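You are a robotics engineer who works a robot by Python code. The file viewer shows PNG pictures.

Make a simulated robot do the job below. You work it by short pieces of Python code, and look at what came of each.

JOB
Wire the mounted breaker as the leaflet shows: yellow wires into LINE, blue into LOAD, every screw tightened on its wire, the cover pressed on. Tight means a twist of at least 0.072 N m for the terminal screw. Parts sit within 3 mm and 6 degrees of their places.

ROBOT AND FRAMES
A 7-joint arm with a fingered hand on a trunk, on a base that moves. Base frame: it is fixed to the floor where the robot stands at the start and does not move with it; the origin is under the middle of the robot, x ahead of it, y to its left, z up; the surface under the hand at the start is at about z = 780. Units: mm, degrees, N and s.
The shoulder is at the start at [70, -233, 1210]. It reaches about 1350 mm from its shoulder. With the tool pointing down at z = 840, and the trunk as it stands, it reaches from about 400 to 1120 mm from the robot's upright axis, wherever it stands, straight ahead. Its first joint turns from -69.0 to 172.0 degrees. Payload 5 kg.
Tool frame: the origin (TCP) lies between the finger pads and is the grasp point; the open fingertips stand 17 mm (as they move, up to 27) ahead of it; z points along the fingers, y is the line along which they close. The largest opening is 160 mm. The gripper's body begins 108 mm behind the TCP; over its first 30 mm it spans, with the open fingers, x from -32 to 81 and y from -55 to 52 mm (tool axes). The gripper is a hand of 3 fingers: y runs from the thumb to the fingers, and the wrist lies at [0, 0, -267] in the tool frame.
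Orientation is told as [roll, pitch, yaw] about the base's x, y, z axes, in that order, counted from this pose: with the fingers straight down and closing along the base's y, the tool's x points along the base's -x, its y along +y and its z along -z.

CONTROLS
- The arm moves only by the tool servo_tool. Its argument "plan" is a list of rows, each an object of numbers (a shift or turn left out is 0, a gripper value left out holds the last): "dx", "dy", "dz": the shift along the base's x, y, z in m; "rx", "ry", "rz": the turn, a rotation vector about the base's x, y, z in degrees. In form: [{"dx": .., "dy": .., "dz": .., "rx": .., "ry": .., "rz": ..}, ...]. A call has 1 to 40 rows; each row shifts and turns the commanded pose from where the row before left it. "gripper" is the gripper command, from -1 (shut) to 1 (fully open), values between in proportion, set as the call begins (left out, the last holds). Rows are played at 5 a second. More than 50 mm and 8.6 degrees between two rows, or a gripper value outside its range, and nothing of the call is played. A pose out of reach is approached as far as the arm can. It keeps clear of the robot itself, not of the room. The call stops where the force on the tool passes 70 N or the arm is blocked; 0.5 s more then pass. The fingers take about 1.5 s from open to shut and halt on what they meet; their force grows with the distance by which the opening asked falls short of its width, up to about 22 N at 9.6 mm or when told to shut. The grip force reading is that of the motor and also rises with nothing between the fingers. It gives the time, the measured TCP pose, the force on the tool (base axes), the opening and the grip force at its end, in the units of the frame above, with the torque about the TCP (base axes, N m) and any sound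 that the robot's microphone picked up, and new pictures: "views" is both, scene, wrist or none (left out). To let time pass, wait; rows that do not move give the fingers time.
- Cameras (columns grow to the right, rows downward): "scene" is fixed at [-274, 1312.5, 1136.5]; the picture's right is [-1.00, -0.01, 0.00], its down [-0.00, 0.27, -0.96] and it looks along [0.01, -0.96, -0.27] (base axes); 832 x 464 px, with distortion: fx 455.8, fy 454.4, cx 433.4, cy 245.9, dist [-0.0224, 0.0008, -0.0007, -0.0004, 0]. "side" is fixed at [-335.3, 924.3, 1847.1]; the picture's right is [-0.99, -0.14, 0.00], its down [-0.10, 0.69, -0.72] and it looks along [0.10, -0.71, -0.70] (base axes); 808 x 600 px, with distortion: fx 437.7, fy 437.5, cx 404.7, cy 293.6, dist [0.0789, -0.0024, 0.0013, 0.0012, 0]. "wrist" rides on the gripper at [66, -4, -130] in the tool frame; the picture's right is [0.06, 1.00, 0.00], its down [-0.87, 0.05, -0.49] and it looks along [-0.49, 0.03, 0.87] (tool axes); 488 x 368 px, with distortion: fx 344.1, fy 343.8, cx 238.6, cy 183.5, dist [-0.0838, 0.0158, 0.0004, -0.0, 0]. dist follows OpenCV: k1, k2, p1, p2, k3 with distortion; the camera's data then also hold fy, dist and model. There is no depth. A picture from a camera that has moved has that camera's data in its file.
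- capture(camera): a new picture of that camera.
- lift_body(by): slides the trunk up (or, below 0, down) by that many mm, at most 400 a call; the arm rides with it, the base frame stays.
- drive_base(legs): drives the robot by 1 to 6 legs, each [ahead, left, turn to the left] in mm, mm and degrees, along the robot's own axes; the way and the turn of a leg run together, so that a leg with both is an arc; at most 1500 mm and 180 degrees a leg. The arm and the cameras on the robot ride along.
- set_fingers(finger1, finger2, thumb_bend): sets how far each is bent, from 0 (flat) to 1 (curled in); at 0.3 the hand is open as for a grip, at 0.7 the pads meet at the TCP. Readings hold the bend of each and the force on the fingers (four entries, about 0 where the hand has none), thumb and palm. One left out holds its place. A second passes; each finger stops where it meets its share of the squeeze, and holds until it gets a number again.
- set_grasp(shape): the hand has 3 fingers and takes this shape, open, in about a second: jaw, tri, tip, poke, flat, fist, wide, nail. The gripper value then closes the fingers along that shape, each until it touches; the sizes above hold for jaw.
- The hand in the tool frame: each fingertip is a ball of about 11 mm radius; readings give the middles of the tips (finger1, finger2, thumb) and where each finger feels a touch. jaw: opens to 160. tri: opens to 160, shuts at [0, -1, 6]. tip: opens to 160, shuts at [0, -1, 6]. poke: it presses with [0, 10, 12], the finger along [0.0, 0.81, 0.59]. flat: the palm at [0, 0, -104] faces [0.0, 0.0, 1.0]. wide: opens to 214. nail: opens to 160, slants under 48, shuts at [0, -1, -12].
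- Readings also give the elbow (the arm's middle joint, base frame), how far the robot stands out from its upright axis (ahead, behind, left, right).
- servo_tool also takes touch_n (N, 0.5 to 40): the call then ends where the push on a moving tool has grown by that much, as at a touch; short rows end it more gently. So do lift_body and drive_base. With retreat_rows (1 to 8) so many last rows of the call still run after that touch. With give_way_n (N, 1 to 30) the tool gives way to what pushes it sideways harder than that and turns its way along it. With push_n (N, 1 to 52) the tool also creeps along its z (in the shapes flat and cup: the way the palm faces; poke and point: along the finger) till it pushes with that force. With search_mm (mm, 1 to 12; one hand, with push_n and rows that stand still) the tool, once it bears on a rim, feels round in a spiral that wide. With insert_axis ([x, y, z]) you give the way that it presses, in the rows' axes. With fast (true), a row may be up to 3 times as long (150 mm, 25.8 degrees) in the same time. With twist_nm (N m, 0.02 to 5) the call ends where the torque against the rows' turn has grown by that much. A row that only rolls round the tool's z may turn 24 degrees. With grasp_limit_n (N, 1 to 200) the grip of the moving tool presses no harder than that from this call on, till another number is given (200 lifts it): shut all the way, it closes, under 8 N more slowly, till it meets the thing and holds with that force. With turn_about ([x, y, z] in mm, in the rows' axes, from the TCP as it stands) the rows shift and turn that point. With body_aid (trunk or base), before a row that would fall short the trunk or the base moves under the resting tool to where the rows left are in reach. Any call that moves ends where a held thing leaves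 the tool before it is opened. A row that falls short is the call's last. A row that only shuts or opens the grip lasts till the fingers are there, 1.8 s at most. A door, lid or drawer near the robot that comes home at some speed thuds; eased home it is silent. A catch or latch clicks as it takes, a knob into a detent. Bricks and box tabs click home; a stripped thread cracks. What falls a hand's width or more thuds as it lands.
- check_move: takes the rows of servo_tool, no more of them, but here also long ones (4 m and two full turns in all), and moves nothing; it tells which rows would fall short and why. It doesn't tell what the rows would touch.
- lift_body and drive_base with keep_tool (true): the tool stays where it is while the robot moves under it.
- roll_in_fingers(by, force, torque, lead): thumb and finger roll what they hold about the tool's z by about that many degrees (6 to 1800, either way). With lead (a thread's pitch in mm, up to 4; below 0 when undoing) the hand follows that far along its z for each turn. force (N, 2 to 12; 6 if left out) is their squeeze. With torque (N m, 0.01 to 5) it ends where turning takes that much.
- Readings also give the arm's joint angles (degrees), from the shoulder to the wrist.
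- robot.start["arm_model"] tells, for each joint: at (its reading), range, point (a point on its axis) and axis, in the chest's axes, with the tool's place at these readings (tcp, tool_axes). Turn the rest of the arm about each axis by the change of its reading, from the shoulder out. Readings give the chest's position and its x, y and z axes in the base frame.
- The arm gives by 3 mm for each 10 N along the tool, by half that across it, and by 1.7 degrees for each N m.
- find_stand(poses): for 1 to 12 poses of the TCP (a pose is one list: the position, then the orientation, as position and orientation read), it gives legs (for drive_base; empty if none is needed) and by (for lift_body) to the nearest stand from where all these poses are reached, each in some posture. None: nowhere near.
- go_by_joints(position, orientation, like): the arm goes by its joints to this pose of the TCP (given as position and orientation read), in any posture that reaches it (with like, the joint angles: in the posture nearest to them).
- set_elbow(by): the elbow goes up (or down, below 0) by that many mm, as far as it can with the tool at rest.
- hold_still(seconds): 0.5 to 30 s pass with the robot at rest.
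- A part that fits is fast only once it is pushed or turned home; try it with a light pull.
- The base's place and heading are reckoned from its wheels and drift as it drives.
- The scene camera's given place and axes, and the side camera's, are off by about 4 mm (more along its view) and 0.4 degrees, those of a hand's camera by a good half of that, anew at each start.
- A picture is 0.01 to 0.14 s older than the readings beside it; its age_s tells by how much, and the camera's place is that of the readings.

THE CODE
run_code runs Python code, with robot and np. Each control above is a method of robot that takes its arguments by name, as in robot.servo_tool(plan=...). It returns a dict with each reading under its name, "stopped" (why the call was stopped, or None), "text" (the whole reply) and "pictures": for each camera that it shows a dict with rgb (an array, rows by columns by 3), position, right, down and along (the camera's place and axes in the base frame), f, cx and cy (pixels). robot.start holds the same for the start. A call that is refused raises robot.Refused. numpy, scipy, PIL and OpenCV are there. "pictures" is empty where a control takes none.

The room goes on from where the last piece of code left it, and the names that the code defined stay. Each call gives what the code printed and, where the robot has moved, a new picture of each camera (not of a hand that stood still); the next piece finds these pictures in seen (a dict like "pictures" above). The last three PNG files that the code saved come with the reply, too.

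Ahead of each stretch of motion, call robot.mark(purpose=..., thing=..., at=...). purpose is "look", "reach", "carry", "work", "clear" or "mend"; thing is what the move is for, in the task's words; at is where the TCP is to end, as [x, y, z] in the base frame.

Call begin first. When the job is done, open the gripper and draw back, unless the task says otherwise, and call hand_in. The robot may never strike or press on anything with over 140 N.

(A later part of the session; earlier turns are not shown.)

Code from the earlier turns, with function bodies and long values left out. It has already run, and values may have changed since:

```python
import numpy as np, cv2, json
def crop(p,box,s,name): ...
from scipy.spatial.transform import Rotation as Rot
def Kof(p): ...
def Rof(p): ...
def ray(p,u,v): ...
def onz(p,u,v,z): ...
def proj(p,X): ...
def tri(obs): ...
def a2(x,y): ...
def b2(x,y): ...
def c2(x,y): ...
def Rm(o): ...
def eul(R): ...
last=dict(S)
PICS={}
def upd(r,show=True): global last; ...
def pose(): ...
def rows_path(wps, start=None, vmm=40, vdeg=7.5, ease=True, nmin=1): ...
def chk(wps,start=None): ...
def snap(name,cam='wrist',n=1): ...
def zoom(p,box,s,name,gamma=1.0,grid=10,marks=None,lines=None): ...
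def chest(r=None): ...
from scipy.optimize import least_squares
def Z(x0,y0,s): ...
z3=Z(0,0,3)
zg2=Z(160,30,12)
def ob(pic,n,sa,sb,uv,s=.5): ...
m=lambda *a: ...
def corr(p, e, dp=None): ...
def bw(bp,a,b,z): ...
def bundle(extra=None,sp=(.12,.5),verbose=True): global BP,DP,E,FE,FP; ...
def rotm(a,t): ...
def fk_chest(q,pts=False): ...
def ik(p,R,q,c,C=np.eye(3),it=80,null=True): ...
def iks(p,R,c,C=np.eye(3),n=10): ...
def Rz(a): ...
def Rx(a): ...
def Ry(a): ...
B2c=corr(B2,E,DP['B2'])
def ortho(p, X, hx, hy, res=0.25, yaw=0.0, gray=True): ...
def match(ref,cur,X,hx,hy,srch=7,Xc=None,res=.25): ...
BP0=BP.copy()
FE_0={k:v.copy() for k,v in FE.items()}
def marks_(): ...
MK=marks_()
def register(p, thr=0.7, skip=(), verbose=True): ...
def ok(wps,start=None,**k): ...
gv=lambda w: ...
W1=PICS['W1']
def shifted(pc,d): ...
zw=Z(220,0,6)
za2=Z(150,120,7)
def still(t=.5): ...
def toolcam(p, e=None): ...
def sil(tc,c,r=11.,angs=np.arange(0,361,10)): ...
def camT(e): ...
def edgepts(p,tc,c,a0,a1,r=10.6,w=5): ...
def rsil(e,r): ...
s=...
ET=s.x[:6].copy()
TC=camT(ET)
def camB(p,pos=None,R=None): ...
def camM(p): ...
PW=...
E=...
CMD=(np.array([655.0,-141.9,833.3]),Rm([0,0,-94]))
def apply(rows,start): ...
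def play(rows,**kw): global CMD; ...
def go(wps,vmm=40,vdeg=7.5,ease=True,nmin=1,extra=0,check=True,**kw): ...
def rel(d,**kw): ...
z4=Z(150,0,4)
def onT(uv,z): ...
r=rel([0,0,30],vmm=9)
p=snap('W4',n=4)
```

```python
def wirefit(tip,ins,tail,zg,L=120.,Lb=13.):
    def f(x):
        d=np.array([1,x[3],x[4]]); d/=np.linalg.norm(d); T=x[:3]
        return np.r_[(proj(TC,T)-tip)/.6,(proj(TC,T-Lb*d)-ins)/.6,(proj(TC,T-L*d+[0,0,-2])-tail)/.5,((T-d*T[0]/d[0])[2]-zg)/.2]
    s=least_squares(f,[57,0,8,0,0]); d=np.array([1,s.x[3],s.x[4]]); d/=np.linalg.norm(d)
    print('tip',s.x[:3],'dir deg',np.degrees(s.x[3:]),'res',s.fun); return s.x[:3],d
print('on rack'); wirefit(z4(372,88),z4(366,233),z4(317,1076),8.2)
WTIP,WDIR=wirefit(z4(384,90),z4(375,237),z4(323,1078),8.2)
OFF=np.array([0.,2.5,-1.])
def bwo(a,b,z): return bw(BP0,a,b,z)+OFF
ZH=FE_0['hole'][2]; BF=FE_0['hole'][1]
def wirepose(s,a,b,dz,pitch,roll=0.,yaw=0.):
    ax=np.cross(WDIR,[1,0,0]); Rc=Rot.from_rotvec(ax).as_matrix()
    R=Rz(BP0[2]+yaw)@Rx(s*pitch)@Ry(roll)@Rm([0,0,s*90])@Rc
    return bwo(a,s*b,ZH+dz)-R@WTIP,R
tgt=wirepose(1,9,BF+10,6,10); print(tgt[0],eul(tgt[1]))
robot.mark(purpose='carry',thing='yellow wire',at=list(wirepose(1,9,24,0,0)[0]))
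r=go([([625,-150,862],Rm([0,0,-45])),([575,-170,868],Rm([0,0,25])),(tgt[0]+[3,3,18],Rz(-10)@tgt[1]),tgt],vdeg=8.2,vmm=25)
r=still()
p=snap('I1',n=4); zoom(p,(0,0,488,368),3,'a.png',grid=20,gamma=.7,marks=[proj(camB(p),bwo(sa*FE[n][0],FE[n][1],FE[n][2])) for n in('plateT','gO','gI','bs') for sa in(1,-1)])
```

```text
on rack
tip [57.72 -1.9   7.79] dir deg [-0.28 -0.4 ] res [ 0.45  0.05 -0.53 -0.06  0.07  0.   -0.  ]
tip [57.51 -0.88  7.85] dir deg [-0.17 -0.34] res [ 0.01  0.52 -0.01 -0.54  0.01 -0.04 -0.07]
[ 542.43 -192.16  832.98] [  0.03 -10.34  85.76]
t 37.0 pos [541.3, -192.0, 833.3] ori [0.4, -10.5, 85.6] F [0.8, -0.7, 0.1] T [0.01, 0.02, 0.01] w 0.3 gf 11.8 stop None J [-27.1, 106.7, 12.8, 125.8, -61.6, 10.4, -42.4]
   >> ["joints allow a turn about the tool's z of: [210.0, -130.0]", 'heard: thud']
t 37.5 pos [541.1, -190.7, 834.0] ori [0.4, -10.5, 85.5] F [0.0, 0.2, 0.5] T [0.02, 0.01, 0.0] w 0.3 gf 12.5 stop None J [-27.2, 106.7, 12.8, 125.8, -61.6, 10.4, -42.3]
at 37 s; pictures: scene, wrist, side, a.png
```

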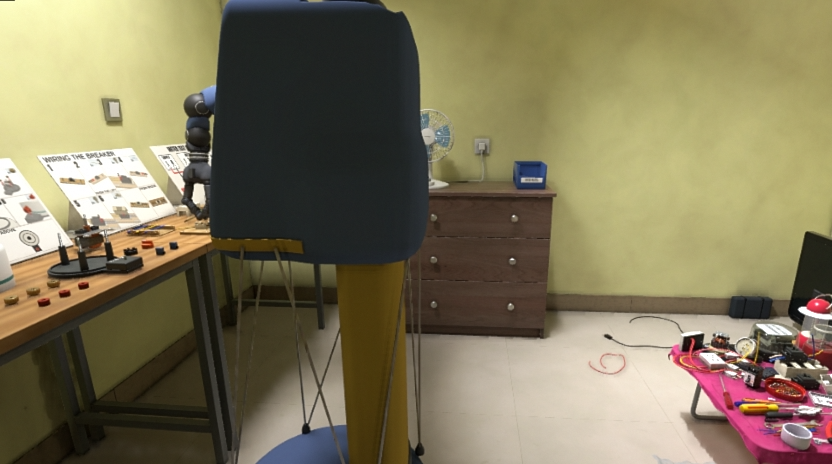

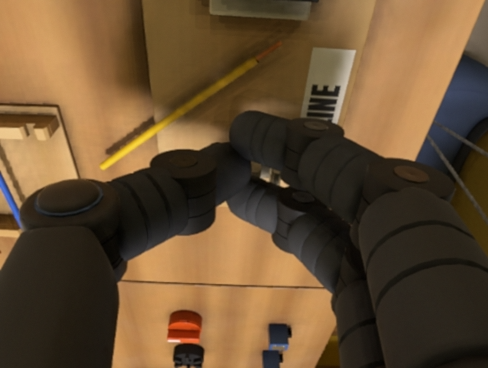

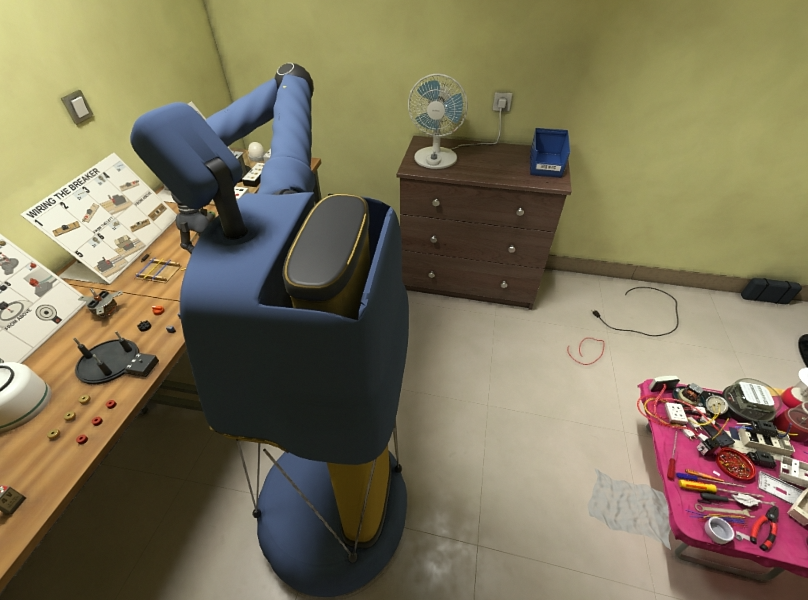

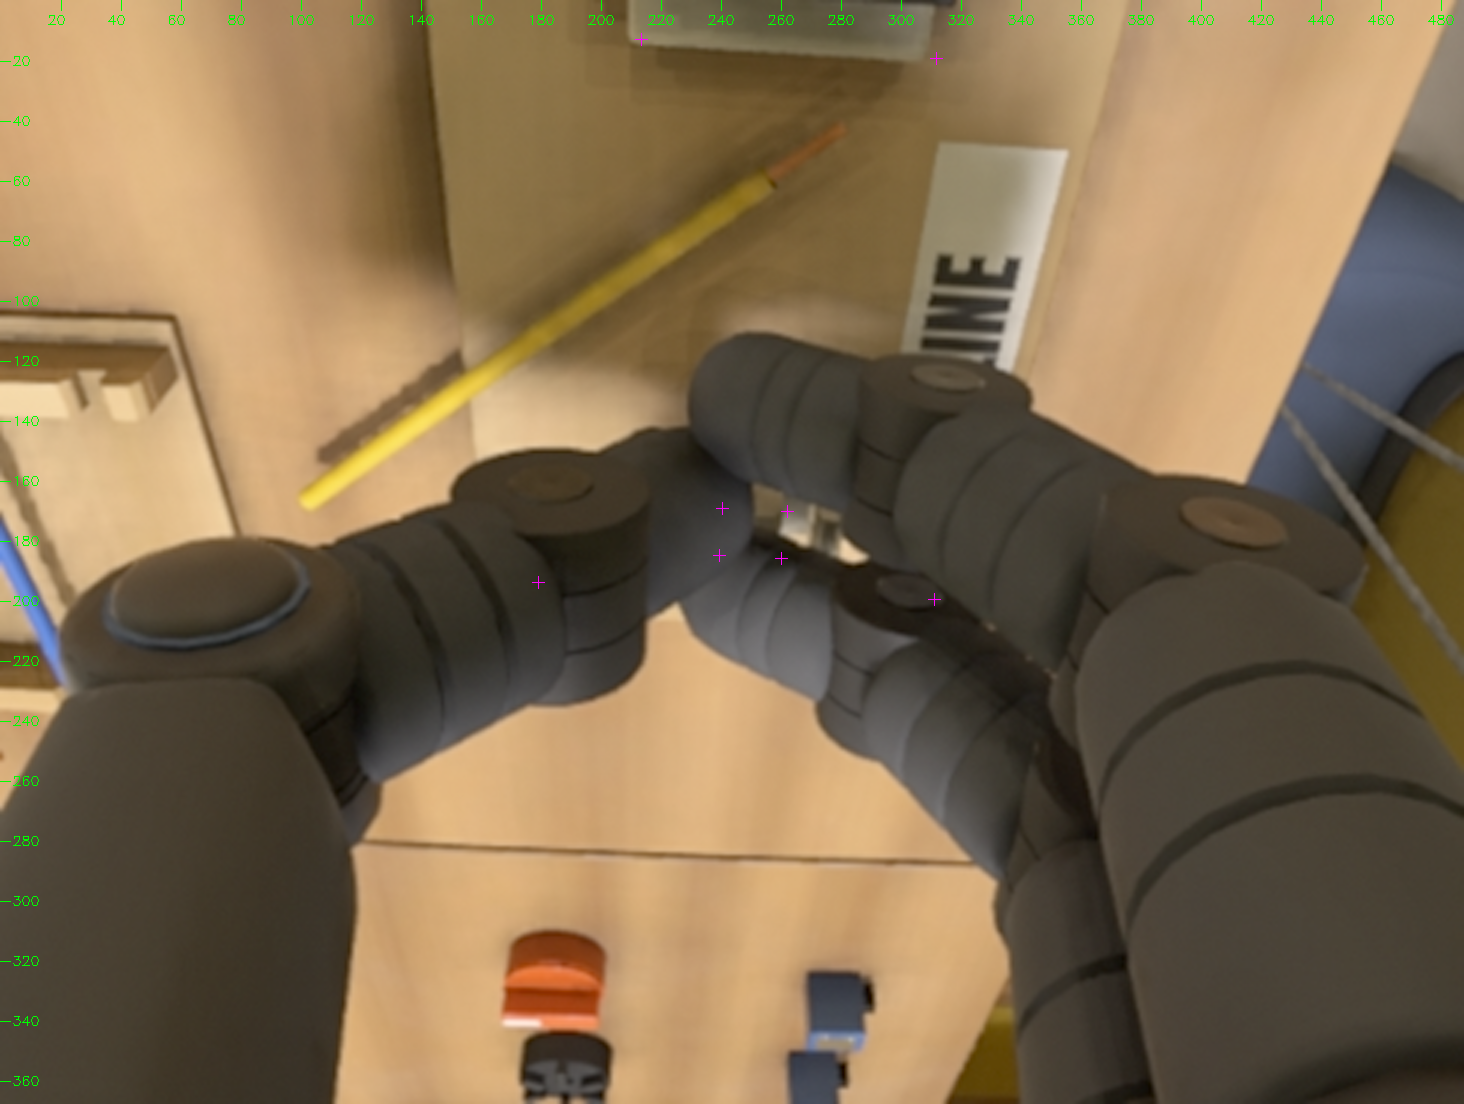

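```python
print(last['text'])
I1=PICS['I1']; c=camB(I1)
zoom(I1,(90,0,360,190),5,'a.png',gamma=.6)
z5=Z(90,0,5)
def toB(X,off=None):
    off=OFF if off is None else off
    v=Rz(-BP0[2])@(np.array(X)-off-[BP0[0],BP0[1],0]); return v
zbd=FE_0['bc'][2]+OFF[2]
for n,a,z in[('tip',(846,127),2),('ins',(769,179),2),('tail',(304,502),2),('plate L',(630,43),8.1),('plate R',(925,62),8.1),('edge',(472,430),0),('edge2',(432,100),0),('lab1',(940,142),0),('lab2',(1067,151),0)]:
    X=onz(c,*z3(*a),zbd+z); print(n,X,toB(X))
print('label corners in B2',toB(onz(B2c,*z3(396,371),FE_0['bc'][2]),np.zeros(3)),toB(onz(B2c,*z3(475,382),FE_0['bc'][2]),np.zeros(3)))
print('guide ends',[toB(onz(B2c,*zg2(*a),816.2),np.zeros(3)) for a in((152,165),(140,368),(806,262),(775,465))])
# nail corner seen in W1 (nail shape)
for z in(-2,0,2,4): print(z,onT(za2(800,545),z),onT(za2(268,272),z))
zoom(W1,(60,110,420,290),4,'b.png',gamma=.45,lines=[sil(TC,c_) for c_ in([15,20.9,-12.3],[-15.3,20.9,-12.3],[0,-26,-13])])
```

```text
clock: 37.5
position: [541.1, -190.7, 834.0]
orientation: [0.4, -10.5, 85.5]
force: [0.0, 0.2, 0.5]
mean force: [0.28, 0.05, 0.16]
torque: [0.02, 0.01, 0.0]
grip_width: 0.3
gripper_force: 12.5
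shape: jaw
bend: [0.72, 0.72, 0.72]
finger forces: [0.1, 0.0, 0.0, 0.0, 0.0, 0.0]
fingertips: [[15.0, 6.0, 4.1], [-14.1, 5.9, 4.0], [-0.3, -5.6, 2.0]]
joint angles: [-27.2, 106.7, 12.8, 125.8, -61.6, 10.4, -42.3]
elbow: [199.4, -468.7, 1342.3]
trunk travel left (down, up): [-603.0, 337.0]
robot x, y, heading: [18.7, 296.5, 0.2]
stands out: [589.0, 280.0, 280.0, 874.0]
chest position: [21.4, 291.7, 1209.8]
chest axes: [[1.0, 0.0024, -0.0025], [-0.0023, 1.0, 0.0059], [0.0026, -0.0059, 1.0]]
tip [ 521.41 -231.31  793.37] [ -9.89  61.24 794.37]
ins [ 532.71 -223.55  793.37] [  0.83  69.79 794.37]
tail [ 621.05 -162.98  793.37] [ 84.65 136.48 794.37]
plate L [ 552.05 -245.06  799.47] [ 21.64  49.7  800.47]
plate R [ 511.73 -242.09  799.47] [-18.79  49.8  800.47]
edge [ 586.19 -177.4   791.37] [ 50.9  119.62 792.37]
edge2 [ 582.71 -235.97  791.37] [ 51.58  60.95 792.37]
lab1 [ 506.81 -228.36  791.37] [-24.67  63.16 792.37]
lab2 [ 487.13 -227.02  791.37] [-44.39  63.09 792.37]
label corners in B2 [-45.79  61.7  792.37] [-25.9   62.03 792.37]
guide ends [array([-16.19, 126.64, 816.2 ]), array([-15.94, 116.54, 816.2 ]), array([ 17.24, 127.29, 816.2 ]), array([ 17.19, 116.98, 816.2 ])]
-2 [-11.37  11.77  -2.  ] [  5.46 -21.1   -2.  ]
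0 [-12.61  12.01   0.  ] [  4.49 -21.37   0.  ]
2 [-13.84  12.26   2.  ] [  3.52 -21.64   2.  ]
4 [-15.07  12.51   4.  ] [  2.55 -21.9    4.  ]
at 37 s; pictures: a.png, b.png
```

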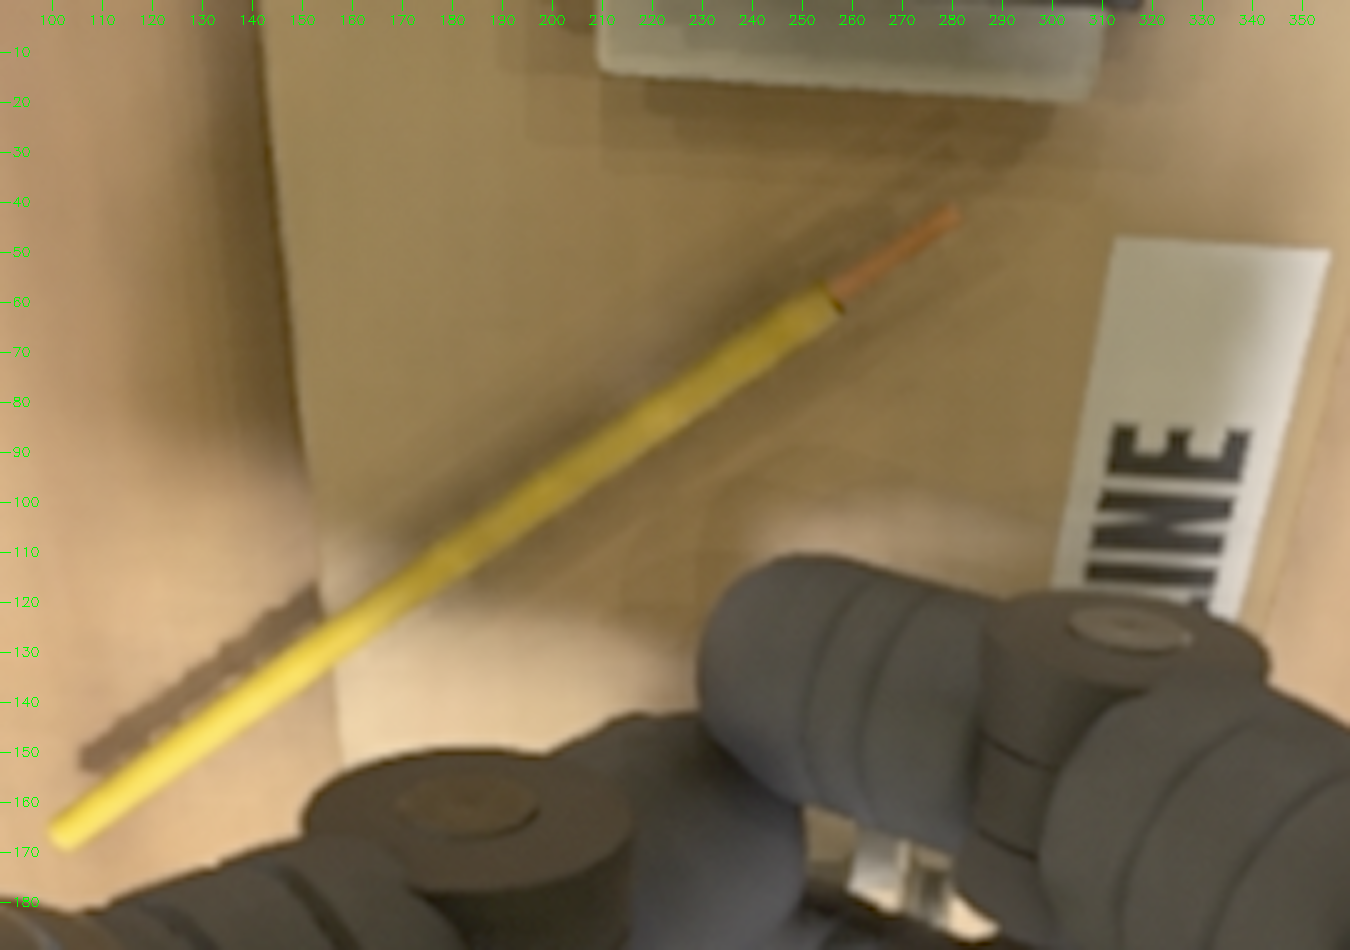

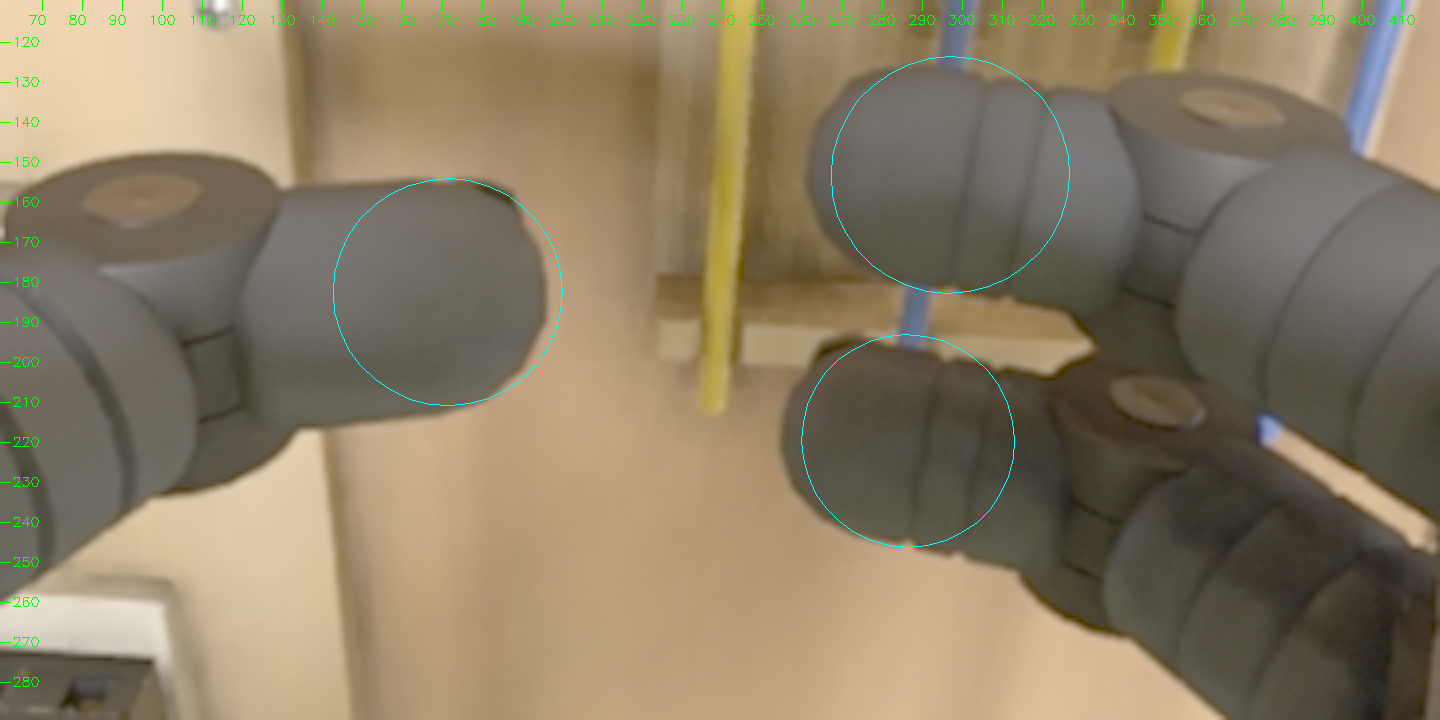

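```python
OFF=np.array([1.0,3.0,-1.])
tipW=np.array([521.41,-231.31,793.4]); tailW=np.array([621.05,-162.98,793.4]); u=(tailW-tipW)/np.linalg.norm(tailW-tipW); print(np.degrees(np.arctan2(u[1],u[0])))
G=tipW+75*u; psi=180+np.degrees(np.arctan2(u[1],u[0]))-5; print(G,psi)
w1=([560,-190,870],Rm([0,0,125])); w2=([G[0],G[1],845],Rm([0,0,psi]))
ok([w1,w2,([G[0],G[1],793],w2[1])],start=CMD)
robot.mark(purpose='mend',thing='dropped yellow wire',at=[G[0],G[1],794])
r=go([(CMD[0]+[2,0,15],CMD[1]),w1],vmm=20,vdeg=8.2)
r=upd(robot.set_grasp(shape='nail'))
r=go([w2],gripper=gv(8),vdeg=8.2,extra=3,grasp_limit_n=5); r=still(1.); print(r['fingertips'],r['bend'])
p=snap('N1',n=4); zoom(p,(0,0,488,368),3,'a.png',grid=20,gamma=.6,lines=[sil(TC,c_) for c_ in r['fingertips']])
sc1=snap('s1','scene',6); zoom(sc1,(145,160,220,240),12,'c.png',gamma=.6)
```

```text
34.44111248389364
[ 583.26 -188.89  793.4 ] 209.44111248389365
t 39.2 pos [558.6, -189.5, 871.4] ori [0.3, -0.2, 125.3] F [-0.7, 0.9, 0.1] T [-0.01, 0.01, -0.01] w 0.3 gf 12.1 stop None J [-30.7, 118.8, 15.5, 127.5, -61.2, 8.7, -73.8]
   >> ["joints allow a turn about the tool's z of: [240.0, -100.0]"]
t 40.1 pos [559.8, -189.6, 870.1] ori [0.2, -0.3, 125.0] F [-0.2, 0.4, 0.3] T [0.0, 0.01, 0.0] w 159.6 gf 0.0 stop None J [-30.8, 118.7, 15.5, 127.5, -61.1, 8.7, -73.7]
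t 43.6 pos [582.3, -187.4, 844.6] ori [0.0, 0.0, -150.5] F [-0.1, -0.1, -0.3] T [-0.01, -0.01, 0.0] w 9.6 gf 0.0 stop None J [-34.4, 123.9, 12.6, 125.0, -53.3, 8.1, -157.4]
   >> ['mean force: [0.07, 0.17, 0.29]', "joints allow a turn about the tool's z of: [330.0, -10.0]"]
t 44.6 pos [582.3, -187.4, 844.6] ori [0.0, 0.0, -150.5] F [0.6, 0.4, -0.2] T [-0.02, -0.01, -0.02] w 7.7 gf 0.0 stop None J [-34.4, 123.9, 12.6, 125.0, -53.3, 8.1, -157.4]
[[14.9, 14.3, -12.3], [-15.3, 14.0, -11.6], [-0.4, -16.1, -13.2]] [0.73, 0.73, 0.59]
at 45 s; pictures: scene, wrist, side, a.png, c.png
```

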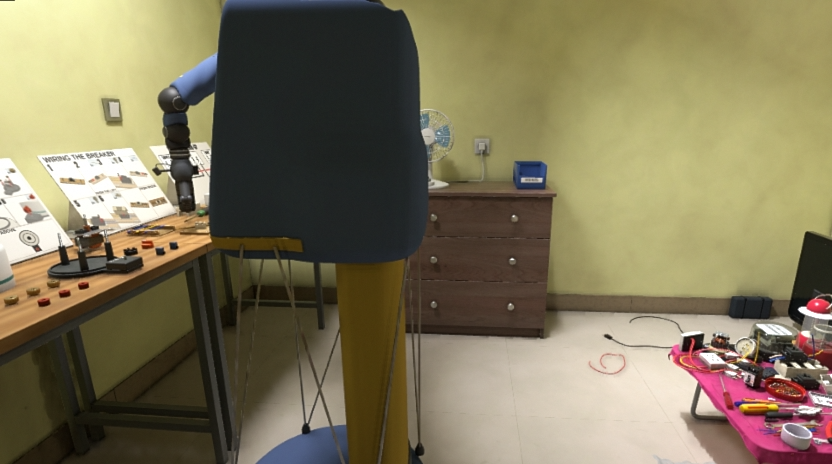

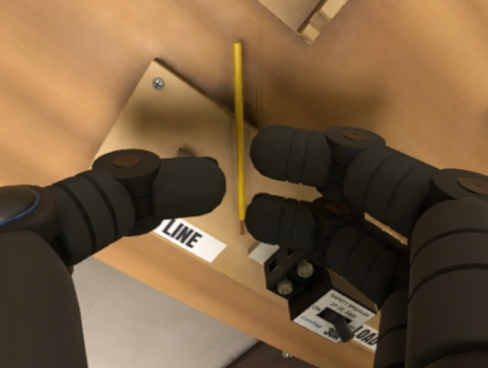

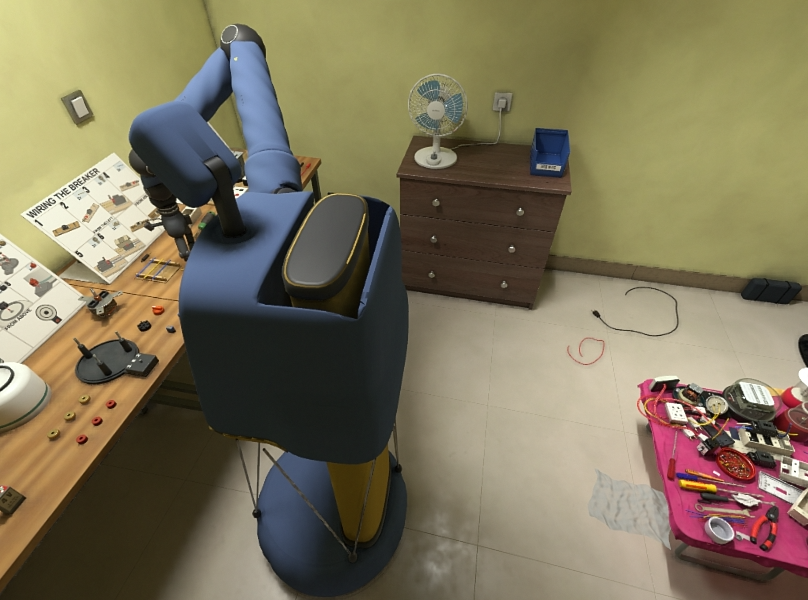

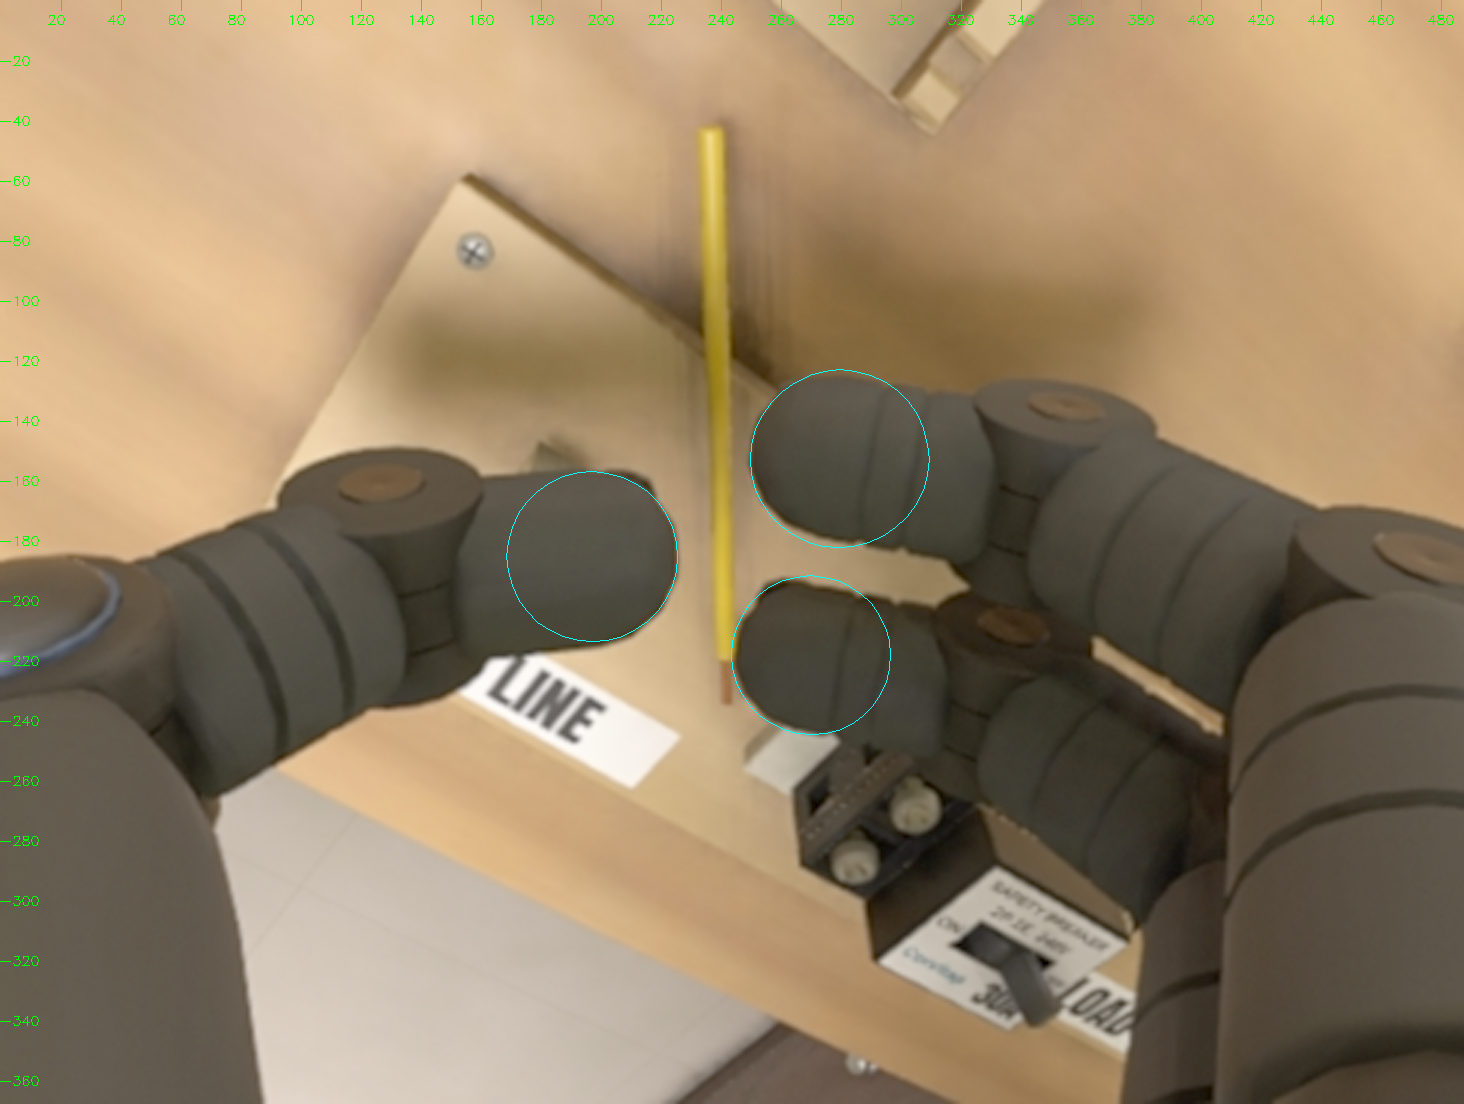

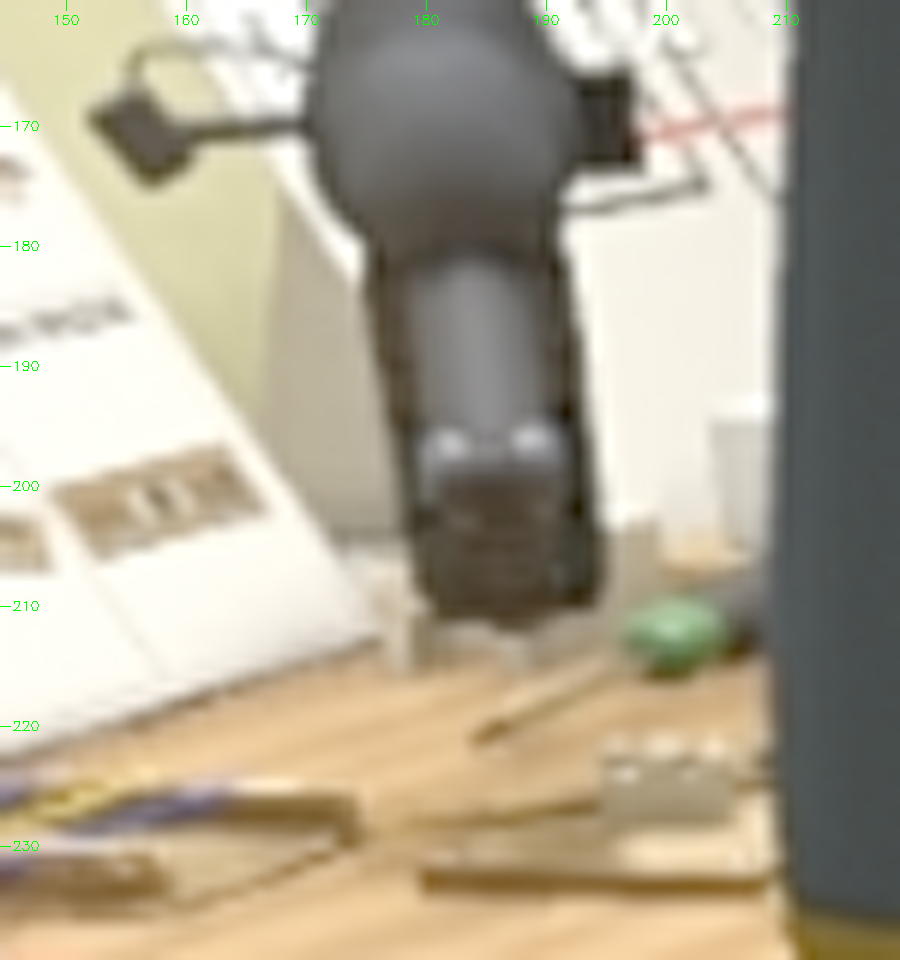

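```python
def regT(p,thr=.7,skip=(),manual=(),verbose=True):
    # board shift for this picture, camera taken from the tool reading
    global E
    cam=camB(p); ob_=[]
    for n,ref,X,hx,hy in MK:
        if n in skip: continue
        c=(X+OFF-cam['position'])@Rof(cam).T
        if c[2]<20 or np.hypot(c[0],c[1])/c[2]>1: continue
        uv=proj(cam,X+OFF)
        if not(8<uv[0]<480 and 8<uv[1]<360): continue
        u,s_,d=match(ref,cam,X,hx,hy,Xc=X+OFF)
        if verbose: print('  ',n,round(s_,2),d+OFF,u)
        if s_>thr: ob_.append((X,u))
    ob_+=[(bw(BP0,*X),np.array(u)) for X,u in manual]
    c0=np.array([BP0[0],BP0[1],810.]); cc=cam['position']
    def f(x):
        D=Rot.from_rotvec(np.radians(x[3:])).as_matrix()
        return np.r_[np.ravel([proj(cam,D@(X-c0)+c0+x[:3])-u for X,u in ob_])/.4,(x[:3]-OFF)/[2,2,1.5],x[3:]/[.15,.15,.3]]
    s=least_squares(f,np.r_[OFF,0,0,0],loss='soft_l1')
    if verbose: print('offset',s.x,'n',len(ob_),'res',np.round(s.fun[:-6]*.4,1))
    D=Rot.from_rotvec(np.radians(s.x[3:])).as_matrix()
    return (lambda a,b,z:D@(bw(BP0,a,b,z)-c0)+c0+s.x[:3]),s.x
N1=PICS['N1']; F=FE_0
fb,o=regT(N1,manual=[((F['bs'][0],F['bs'][1],F['bs'][2]),z3(475,251)),((-9,F['screw'][1],F['screw'][2]),z3(856,863)),((9,F['screw'][1],F['screw'][2]),z3(917,811))])
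def toT(X,p): return Rm(p['ori']).T@(np.array(X)-p['tcp'])
c=camB(N1); zb_=fb(40,100,792.37)[2]; print('board z',zb_)
for n,a in(('tail',(712,127)),('ins',(725,659)),('tip',(727,704))): print(n,toT(onz(c,*z3(*a),zb_+2),N1))
print('guide corners',toT(fb(16.6,126.8,816.2),N1),toT(fb(16.6,116.7,816.2),N1),toT(onz(c,*z3(541,441),zb_),N1))
```

```text
labA 0.7 [ 1.83  6.   -1.  ] [321.05 327.26]
   labB 0.82 [ 1.7   6.04 -1.  ] [347.41 307.42]
   LINE 0.83 [ 1.48  5.31 -1.  ] [182.14 233.01]
   LOAD 0.72 [ 1.77  5.99 -1.  ] [366.44 335.75]
   gLINE 0.67 [ 6.07  8.38 -1.  ] [162.68 182.53]
   gLOAD 0.72 [-5.28  3.85 -1.  ] [429.77 356.88]
   plLINE 0.51 [ 2.03  5.48 -1.  ] [266.49 236.73]
   plLOAD 0.07 [-1.18  9.87 -1.  ] [361.49 299.63]
   bs11 0.42 [ 3.57 -2.61 -1.  ] [172.51  86.93]
   bs-11 0 [ 3.99 -4.23 -1.  ] [106.53 193.22]
offset [ 0.74  4.94 -2.19 -0.05  0.07 -0.03] n 7 res [-0.3 -0.1  0.2 -0.2 -0.4  0.   4.3 -5.6  0.1 -0.2  0.1  0.8 -0.2  0.8]
board z 790.0409918340615
tail [45.   -3.5  52.56]
ins [-62.51   5.63  52.56]
tip [-74.68   6.87  52.56]
guide corners [-14.39 -33.45  30.73] [-19.98 -25.04  30.72] [-14.61 -33.18  54.56]
at 45 s; pictures: none, as the robot has not moved
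```

```python
d=CMD[1]@np.array([.6,1.3,0])
r=go([(CMD[0]+d+[0,0,-24],CMD[1]),(CMD[0]+d+[0,0,-56],CMD[1])],vmm=4,ease=False,touch_n=2.5); print(r['fingertips'],r['finger forces'])
p=snap('N2',n=4); zoom(p,(120,0,400,368),3,'a.png',grid=20,gamma=.6)
```

```text
t 48.0 pos [583.9, -188.4, 789.2] ori [0.0, 0.0, -150.6] F [-0.6, 0.1, 0.5] T [0.0, -0.02, 0.03] w 7.7 gf 0.2 stop None J [-41.6, 124.3, 13.1, 123.4, -49.2, 3.9, -157.8]
   >> ["joints allow a turn about the tool's z of: [330.0, -10.0]"]
[[14.9, 14.3, -12.3], [-15.3, 14.0, -11.6], [-0.4, -16.1, -13.2]] [0.0, 0.0, 0.0, 0.0, 0.0, 0.0]
at 48 s; pictures: scene, wrist, side, a.png
```

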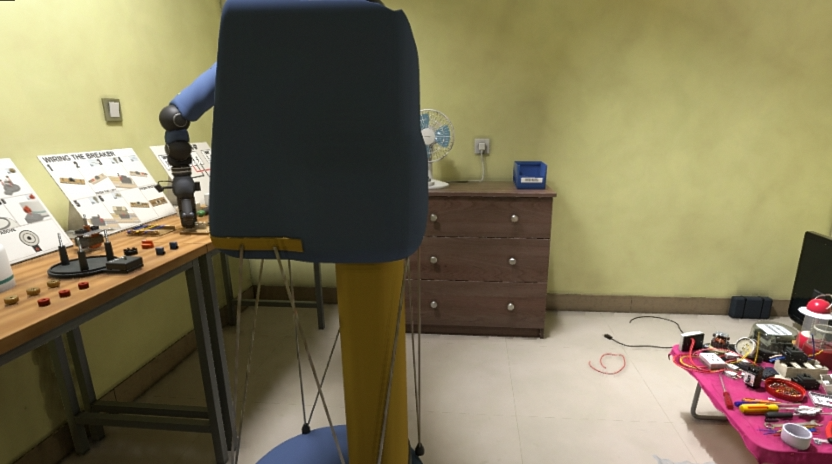

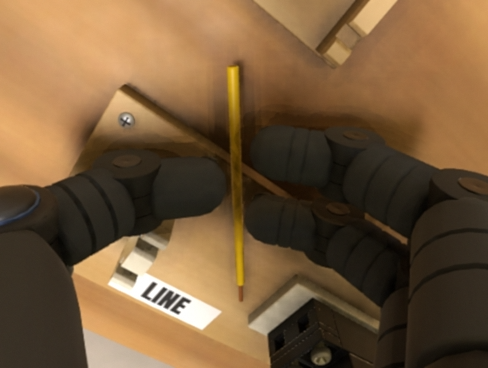

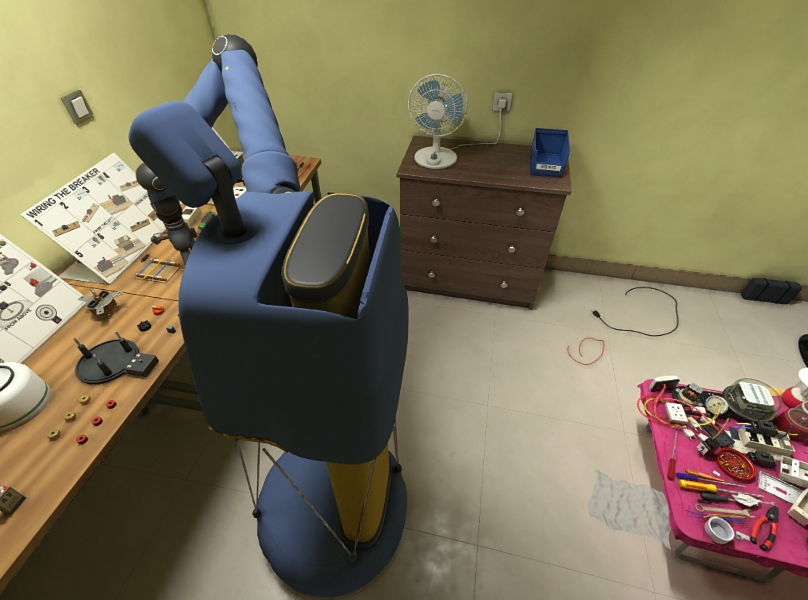

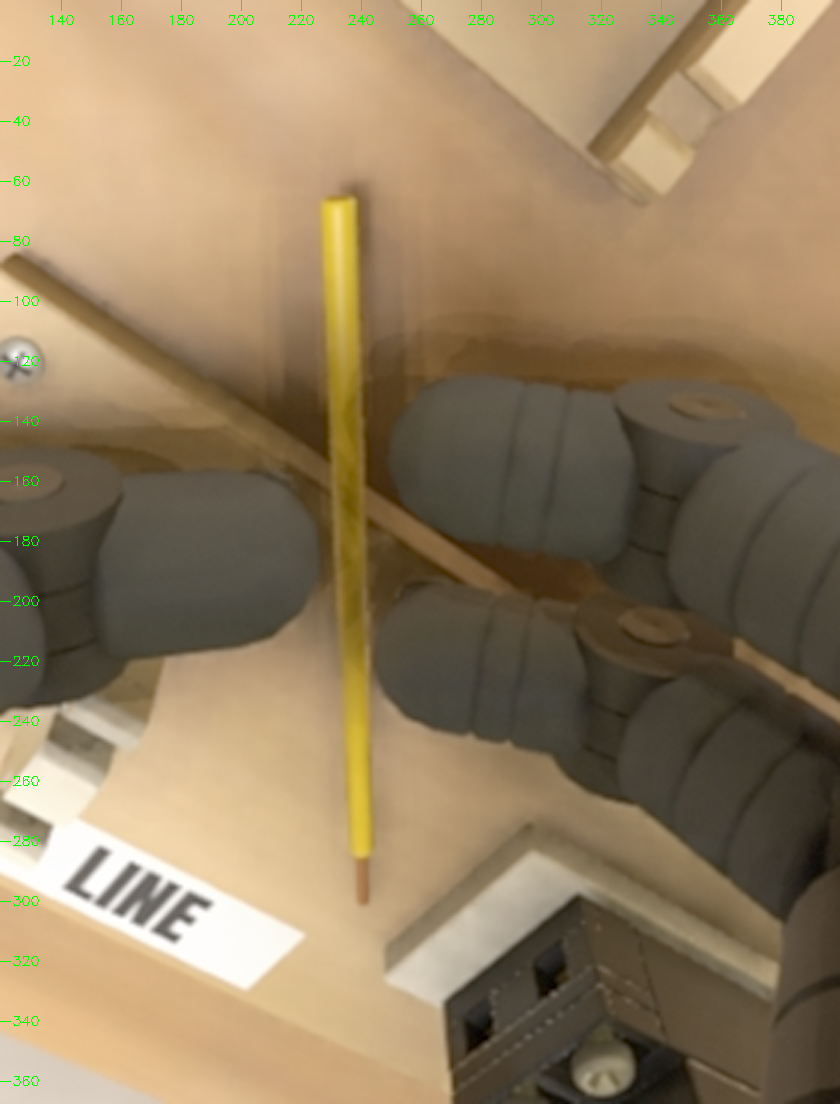

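```python
z6=Z(120,0,3)
for z in(-4,-2,0,2):
    a,b,c_=onT(z6(339,197),z),onT(z6(361,855),z),onT(z6(363,903),z-1); print(z,a,b,c_,np.linalg.norm(a-c_))
r=play([dict(dx=0.)]*5,push_n=3); print(r['fingertips'],r['finger forces'])
```

```text
-4 [43.91 -4.74 -4.  ] [-62.82   4.59  -4.  ] [-73.45   5.61  -5.  ] 117.8191492117722
-2 [43.54 -4.75 -2.  ] [-64.89   4.73  -2.  ] [-75.71   5.76  -3.  ] 119.71774214239488
0 [43.17 -4.76  0.  ] [-66.96   4.87   0.  ] [-77.97   5.92  -1.  ] 121.61633717549708
2 [42.8  -4.77  2.  ] [-69.04   5.01   2.  ] [-80.23   6.08   1.  ] 123.51493421412478
t 49.3 pos [583.9, -188.6, 787.9] ori [0.0, 0.0, -150.5] F [-0.5, 0.4, 3.5] T [0.01, 0.02, 0.03] w 7.8 gf 0.2 stop None J [-41.7, 124.3, 13.1, 123.3, -49.1, 3.8, -157.8]
   >> ['mean force: [0.26, -0.23, 2.01]', 'touch: [-, [-15.5, 14.8, -1.8], [-0.1, -16.1, -2.5]]', "joints allow a turn about the tool's z of: [330.0, -10.0]"]
   (commanded pose taken from the reading; off by [ 0.5 -1.1  1.1] )
[[14.9, 14.3, -12.3], [-15.3, 14.0, -11.6], [-0.4, -16.1, -13.2]] [0.0, 2.0, 0.1, 0.0, 2.0, 0.0]
at 49 s; pictures: scene, wrist, side
```

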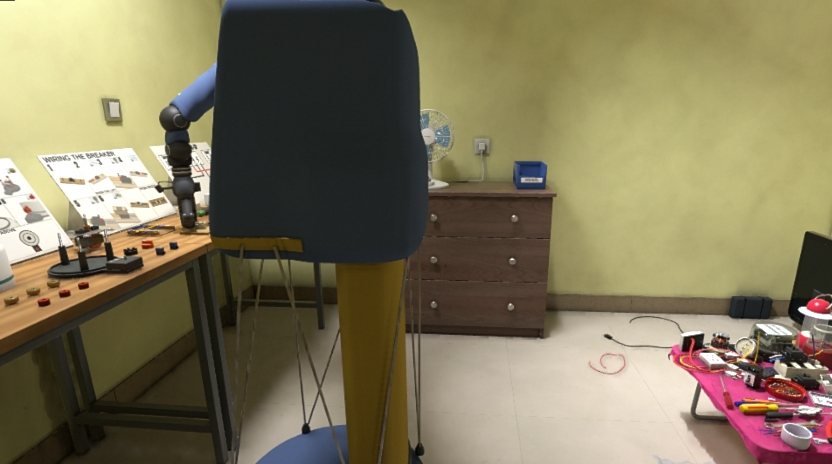

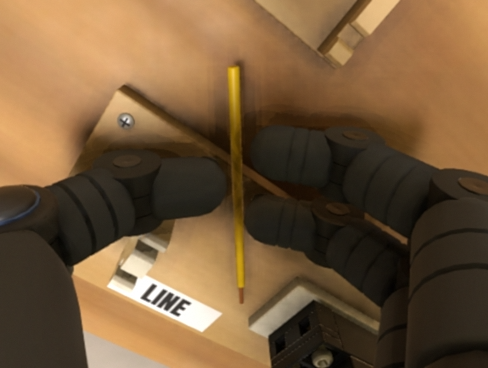

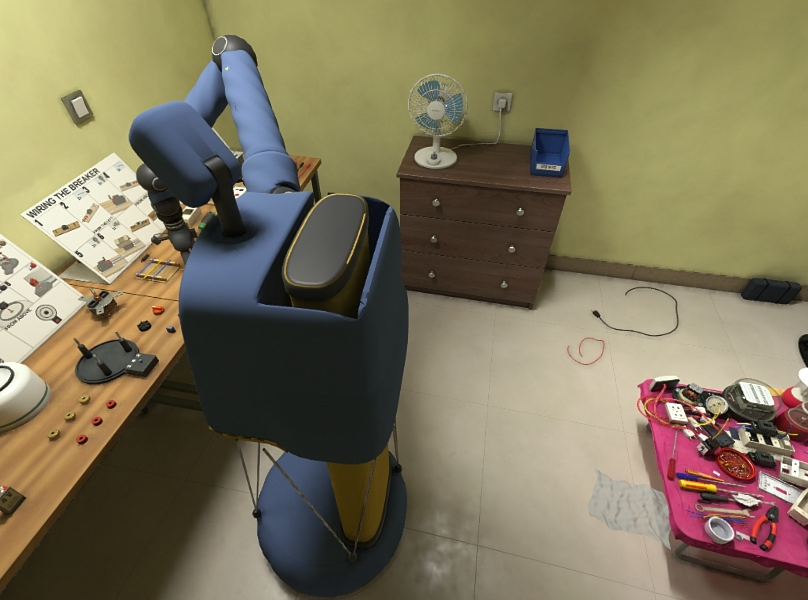

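```python
r=play([dict(dx=0.)]*6,push_n=3,gripper=-1,grasp_limit_n=5); print(r['fingertips'],r['finger forces'])
p=snap('N3',n=4); zoom(p,(120,0,400,368),3,'a.png',grid=20,gamma=.6)
```

```text
t 50.7 pos [583.8, -188.4, 787.7] ori [0.0, 0.0, -150.5] F [-0.2, 0.0, 2.3] T [-0.02, 0.01, -0.01] w 0.1 gf 5.3 stop None J [-41.8, 124.3, 13.1, 123.4, -49.1, 3.8, -157.8]
   >> ['mean force: [-0.2, 0.12, 2.87]', 'touch: [[16.7, 0.8, -4.9], [-14.5, 4.5, -3.1], [1.7, -5.7, -2.6]]', "joints allow a turn about the tool's z of: [330.0, -10.0]"]
   (commanded pose taken from the reading; off by [ 0.1 -0.2  0.2] )
[[14.8, 8.2, -12.4], [-14.8, 8.9, -12.3], [0.4, -10.9, -13.8]] [2.0, 2.3, 0.0, 0.0, 5.1, 0.0]
at 51 s; pictures: scene, wrist, side, a.png
```

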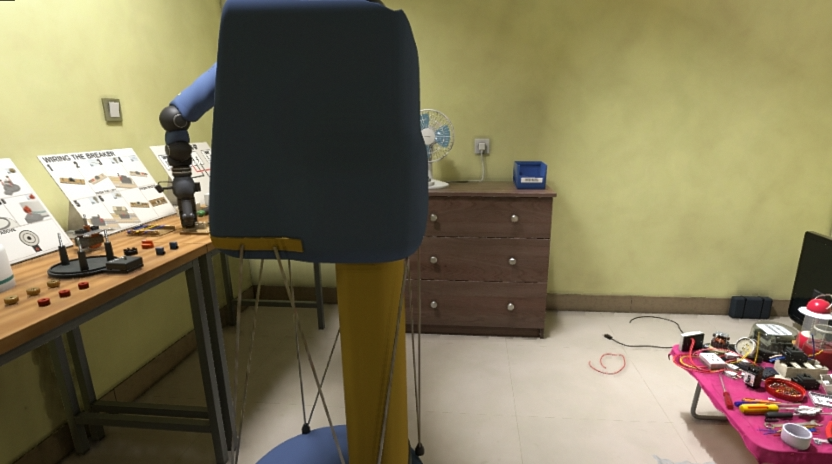

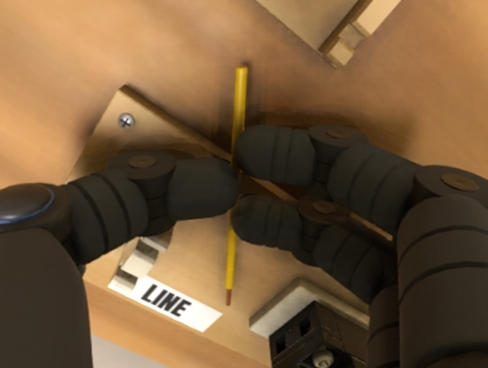

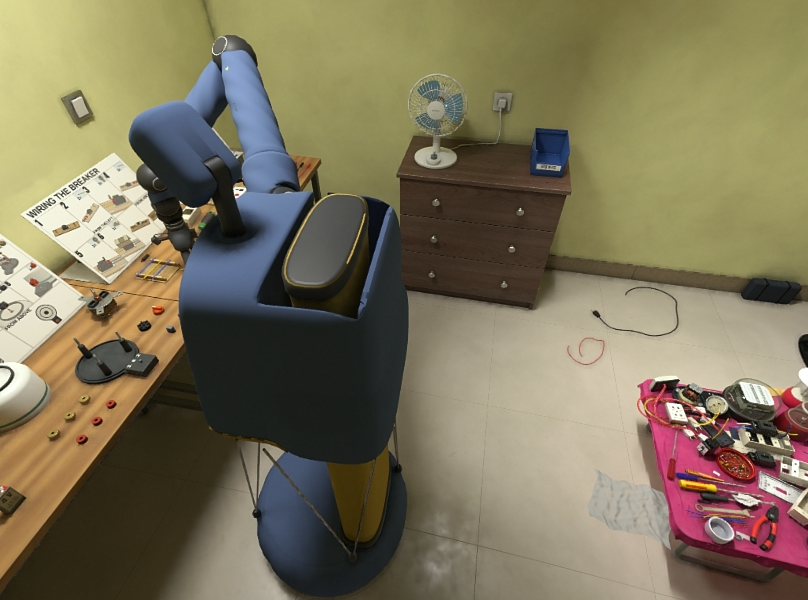

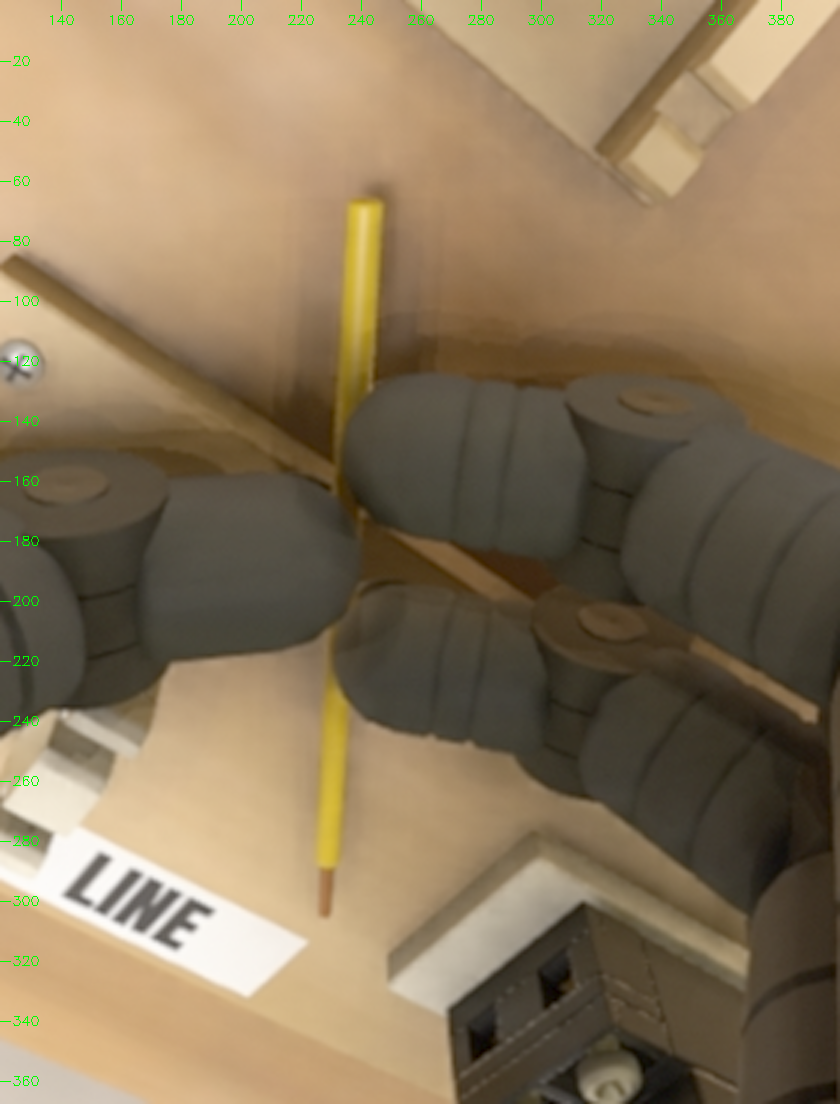

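```python
r=rel([0,0,40],vmm=8,ease=False); print(r['fingertips'],r['finger forces'])
p=snap('N4',n=4); zoom(p,(120,0,400,368),3,'a.png',grid=20,gamma=.6)
```

```text
t 52.1 pos [584.0, -188.4, 828.1] ori [0.0, 0.1, -150.5] F [-0.5, -0.2, 0.0] T [0.01, 0.02, 0.01] w 0.1 gf 4.5 stop None J [-36.6, 124.4, 12.4, 124.5, -51.5, 6.8, -157.4]
   >> ['touch: [[15.6, 1.8, -4.8], [-14.1, 0.8, -4.0], [3.5, -1.4, -4.6]]', "joints allow a turn about the tool's z of: [330.0, -10.0]"]
[[14.8, 8.2, -12.4], [-14.8, 8.9, -12.3], [0.4, -10.9, -13.8]] [1.9, 1.4, 0.0, 0.0, 3.0, 0.0]
at 52 s; pictures: scene, wrist, side, a.png
```

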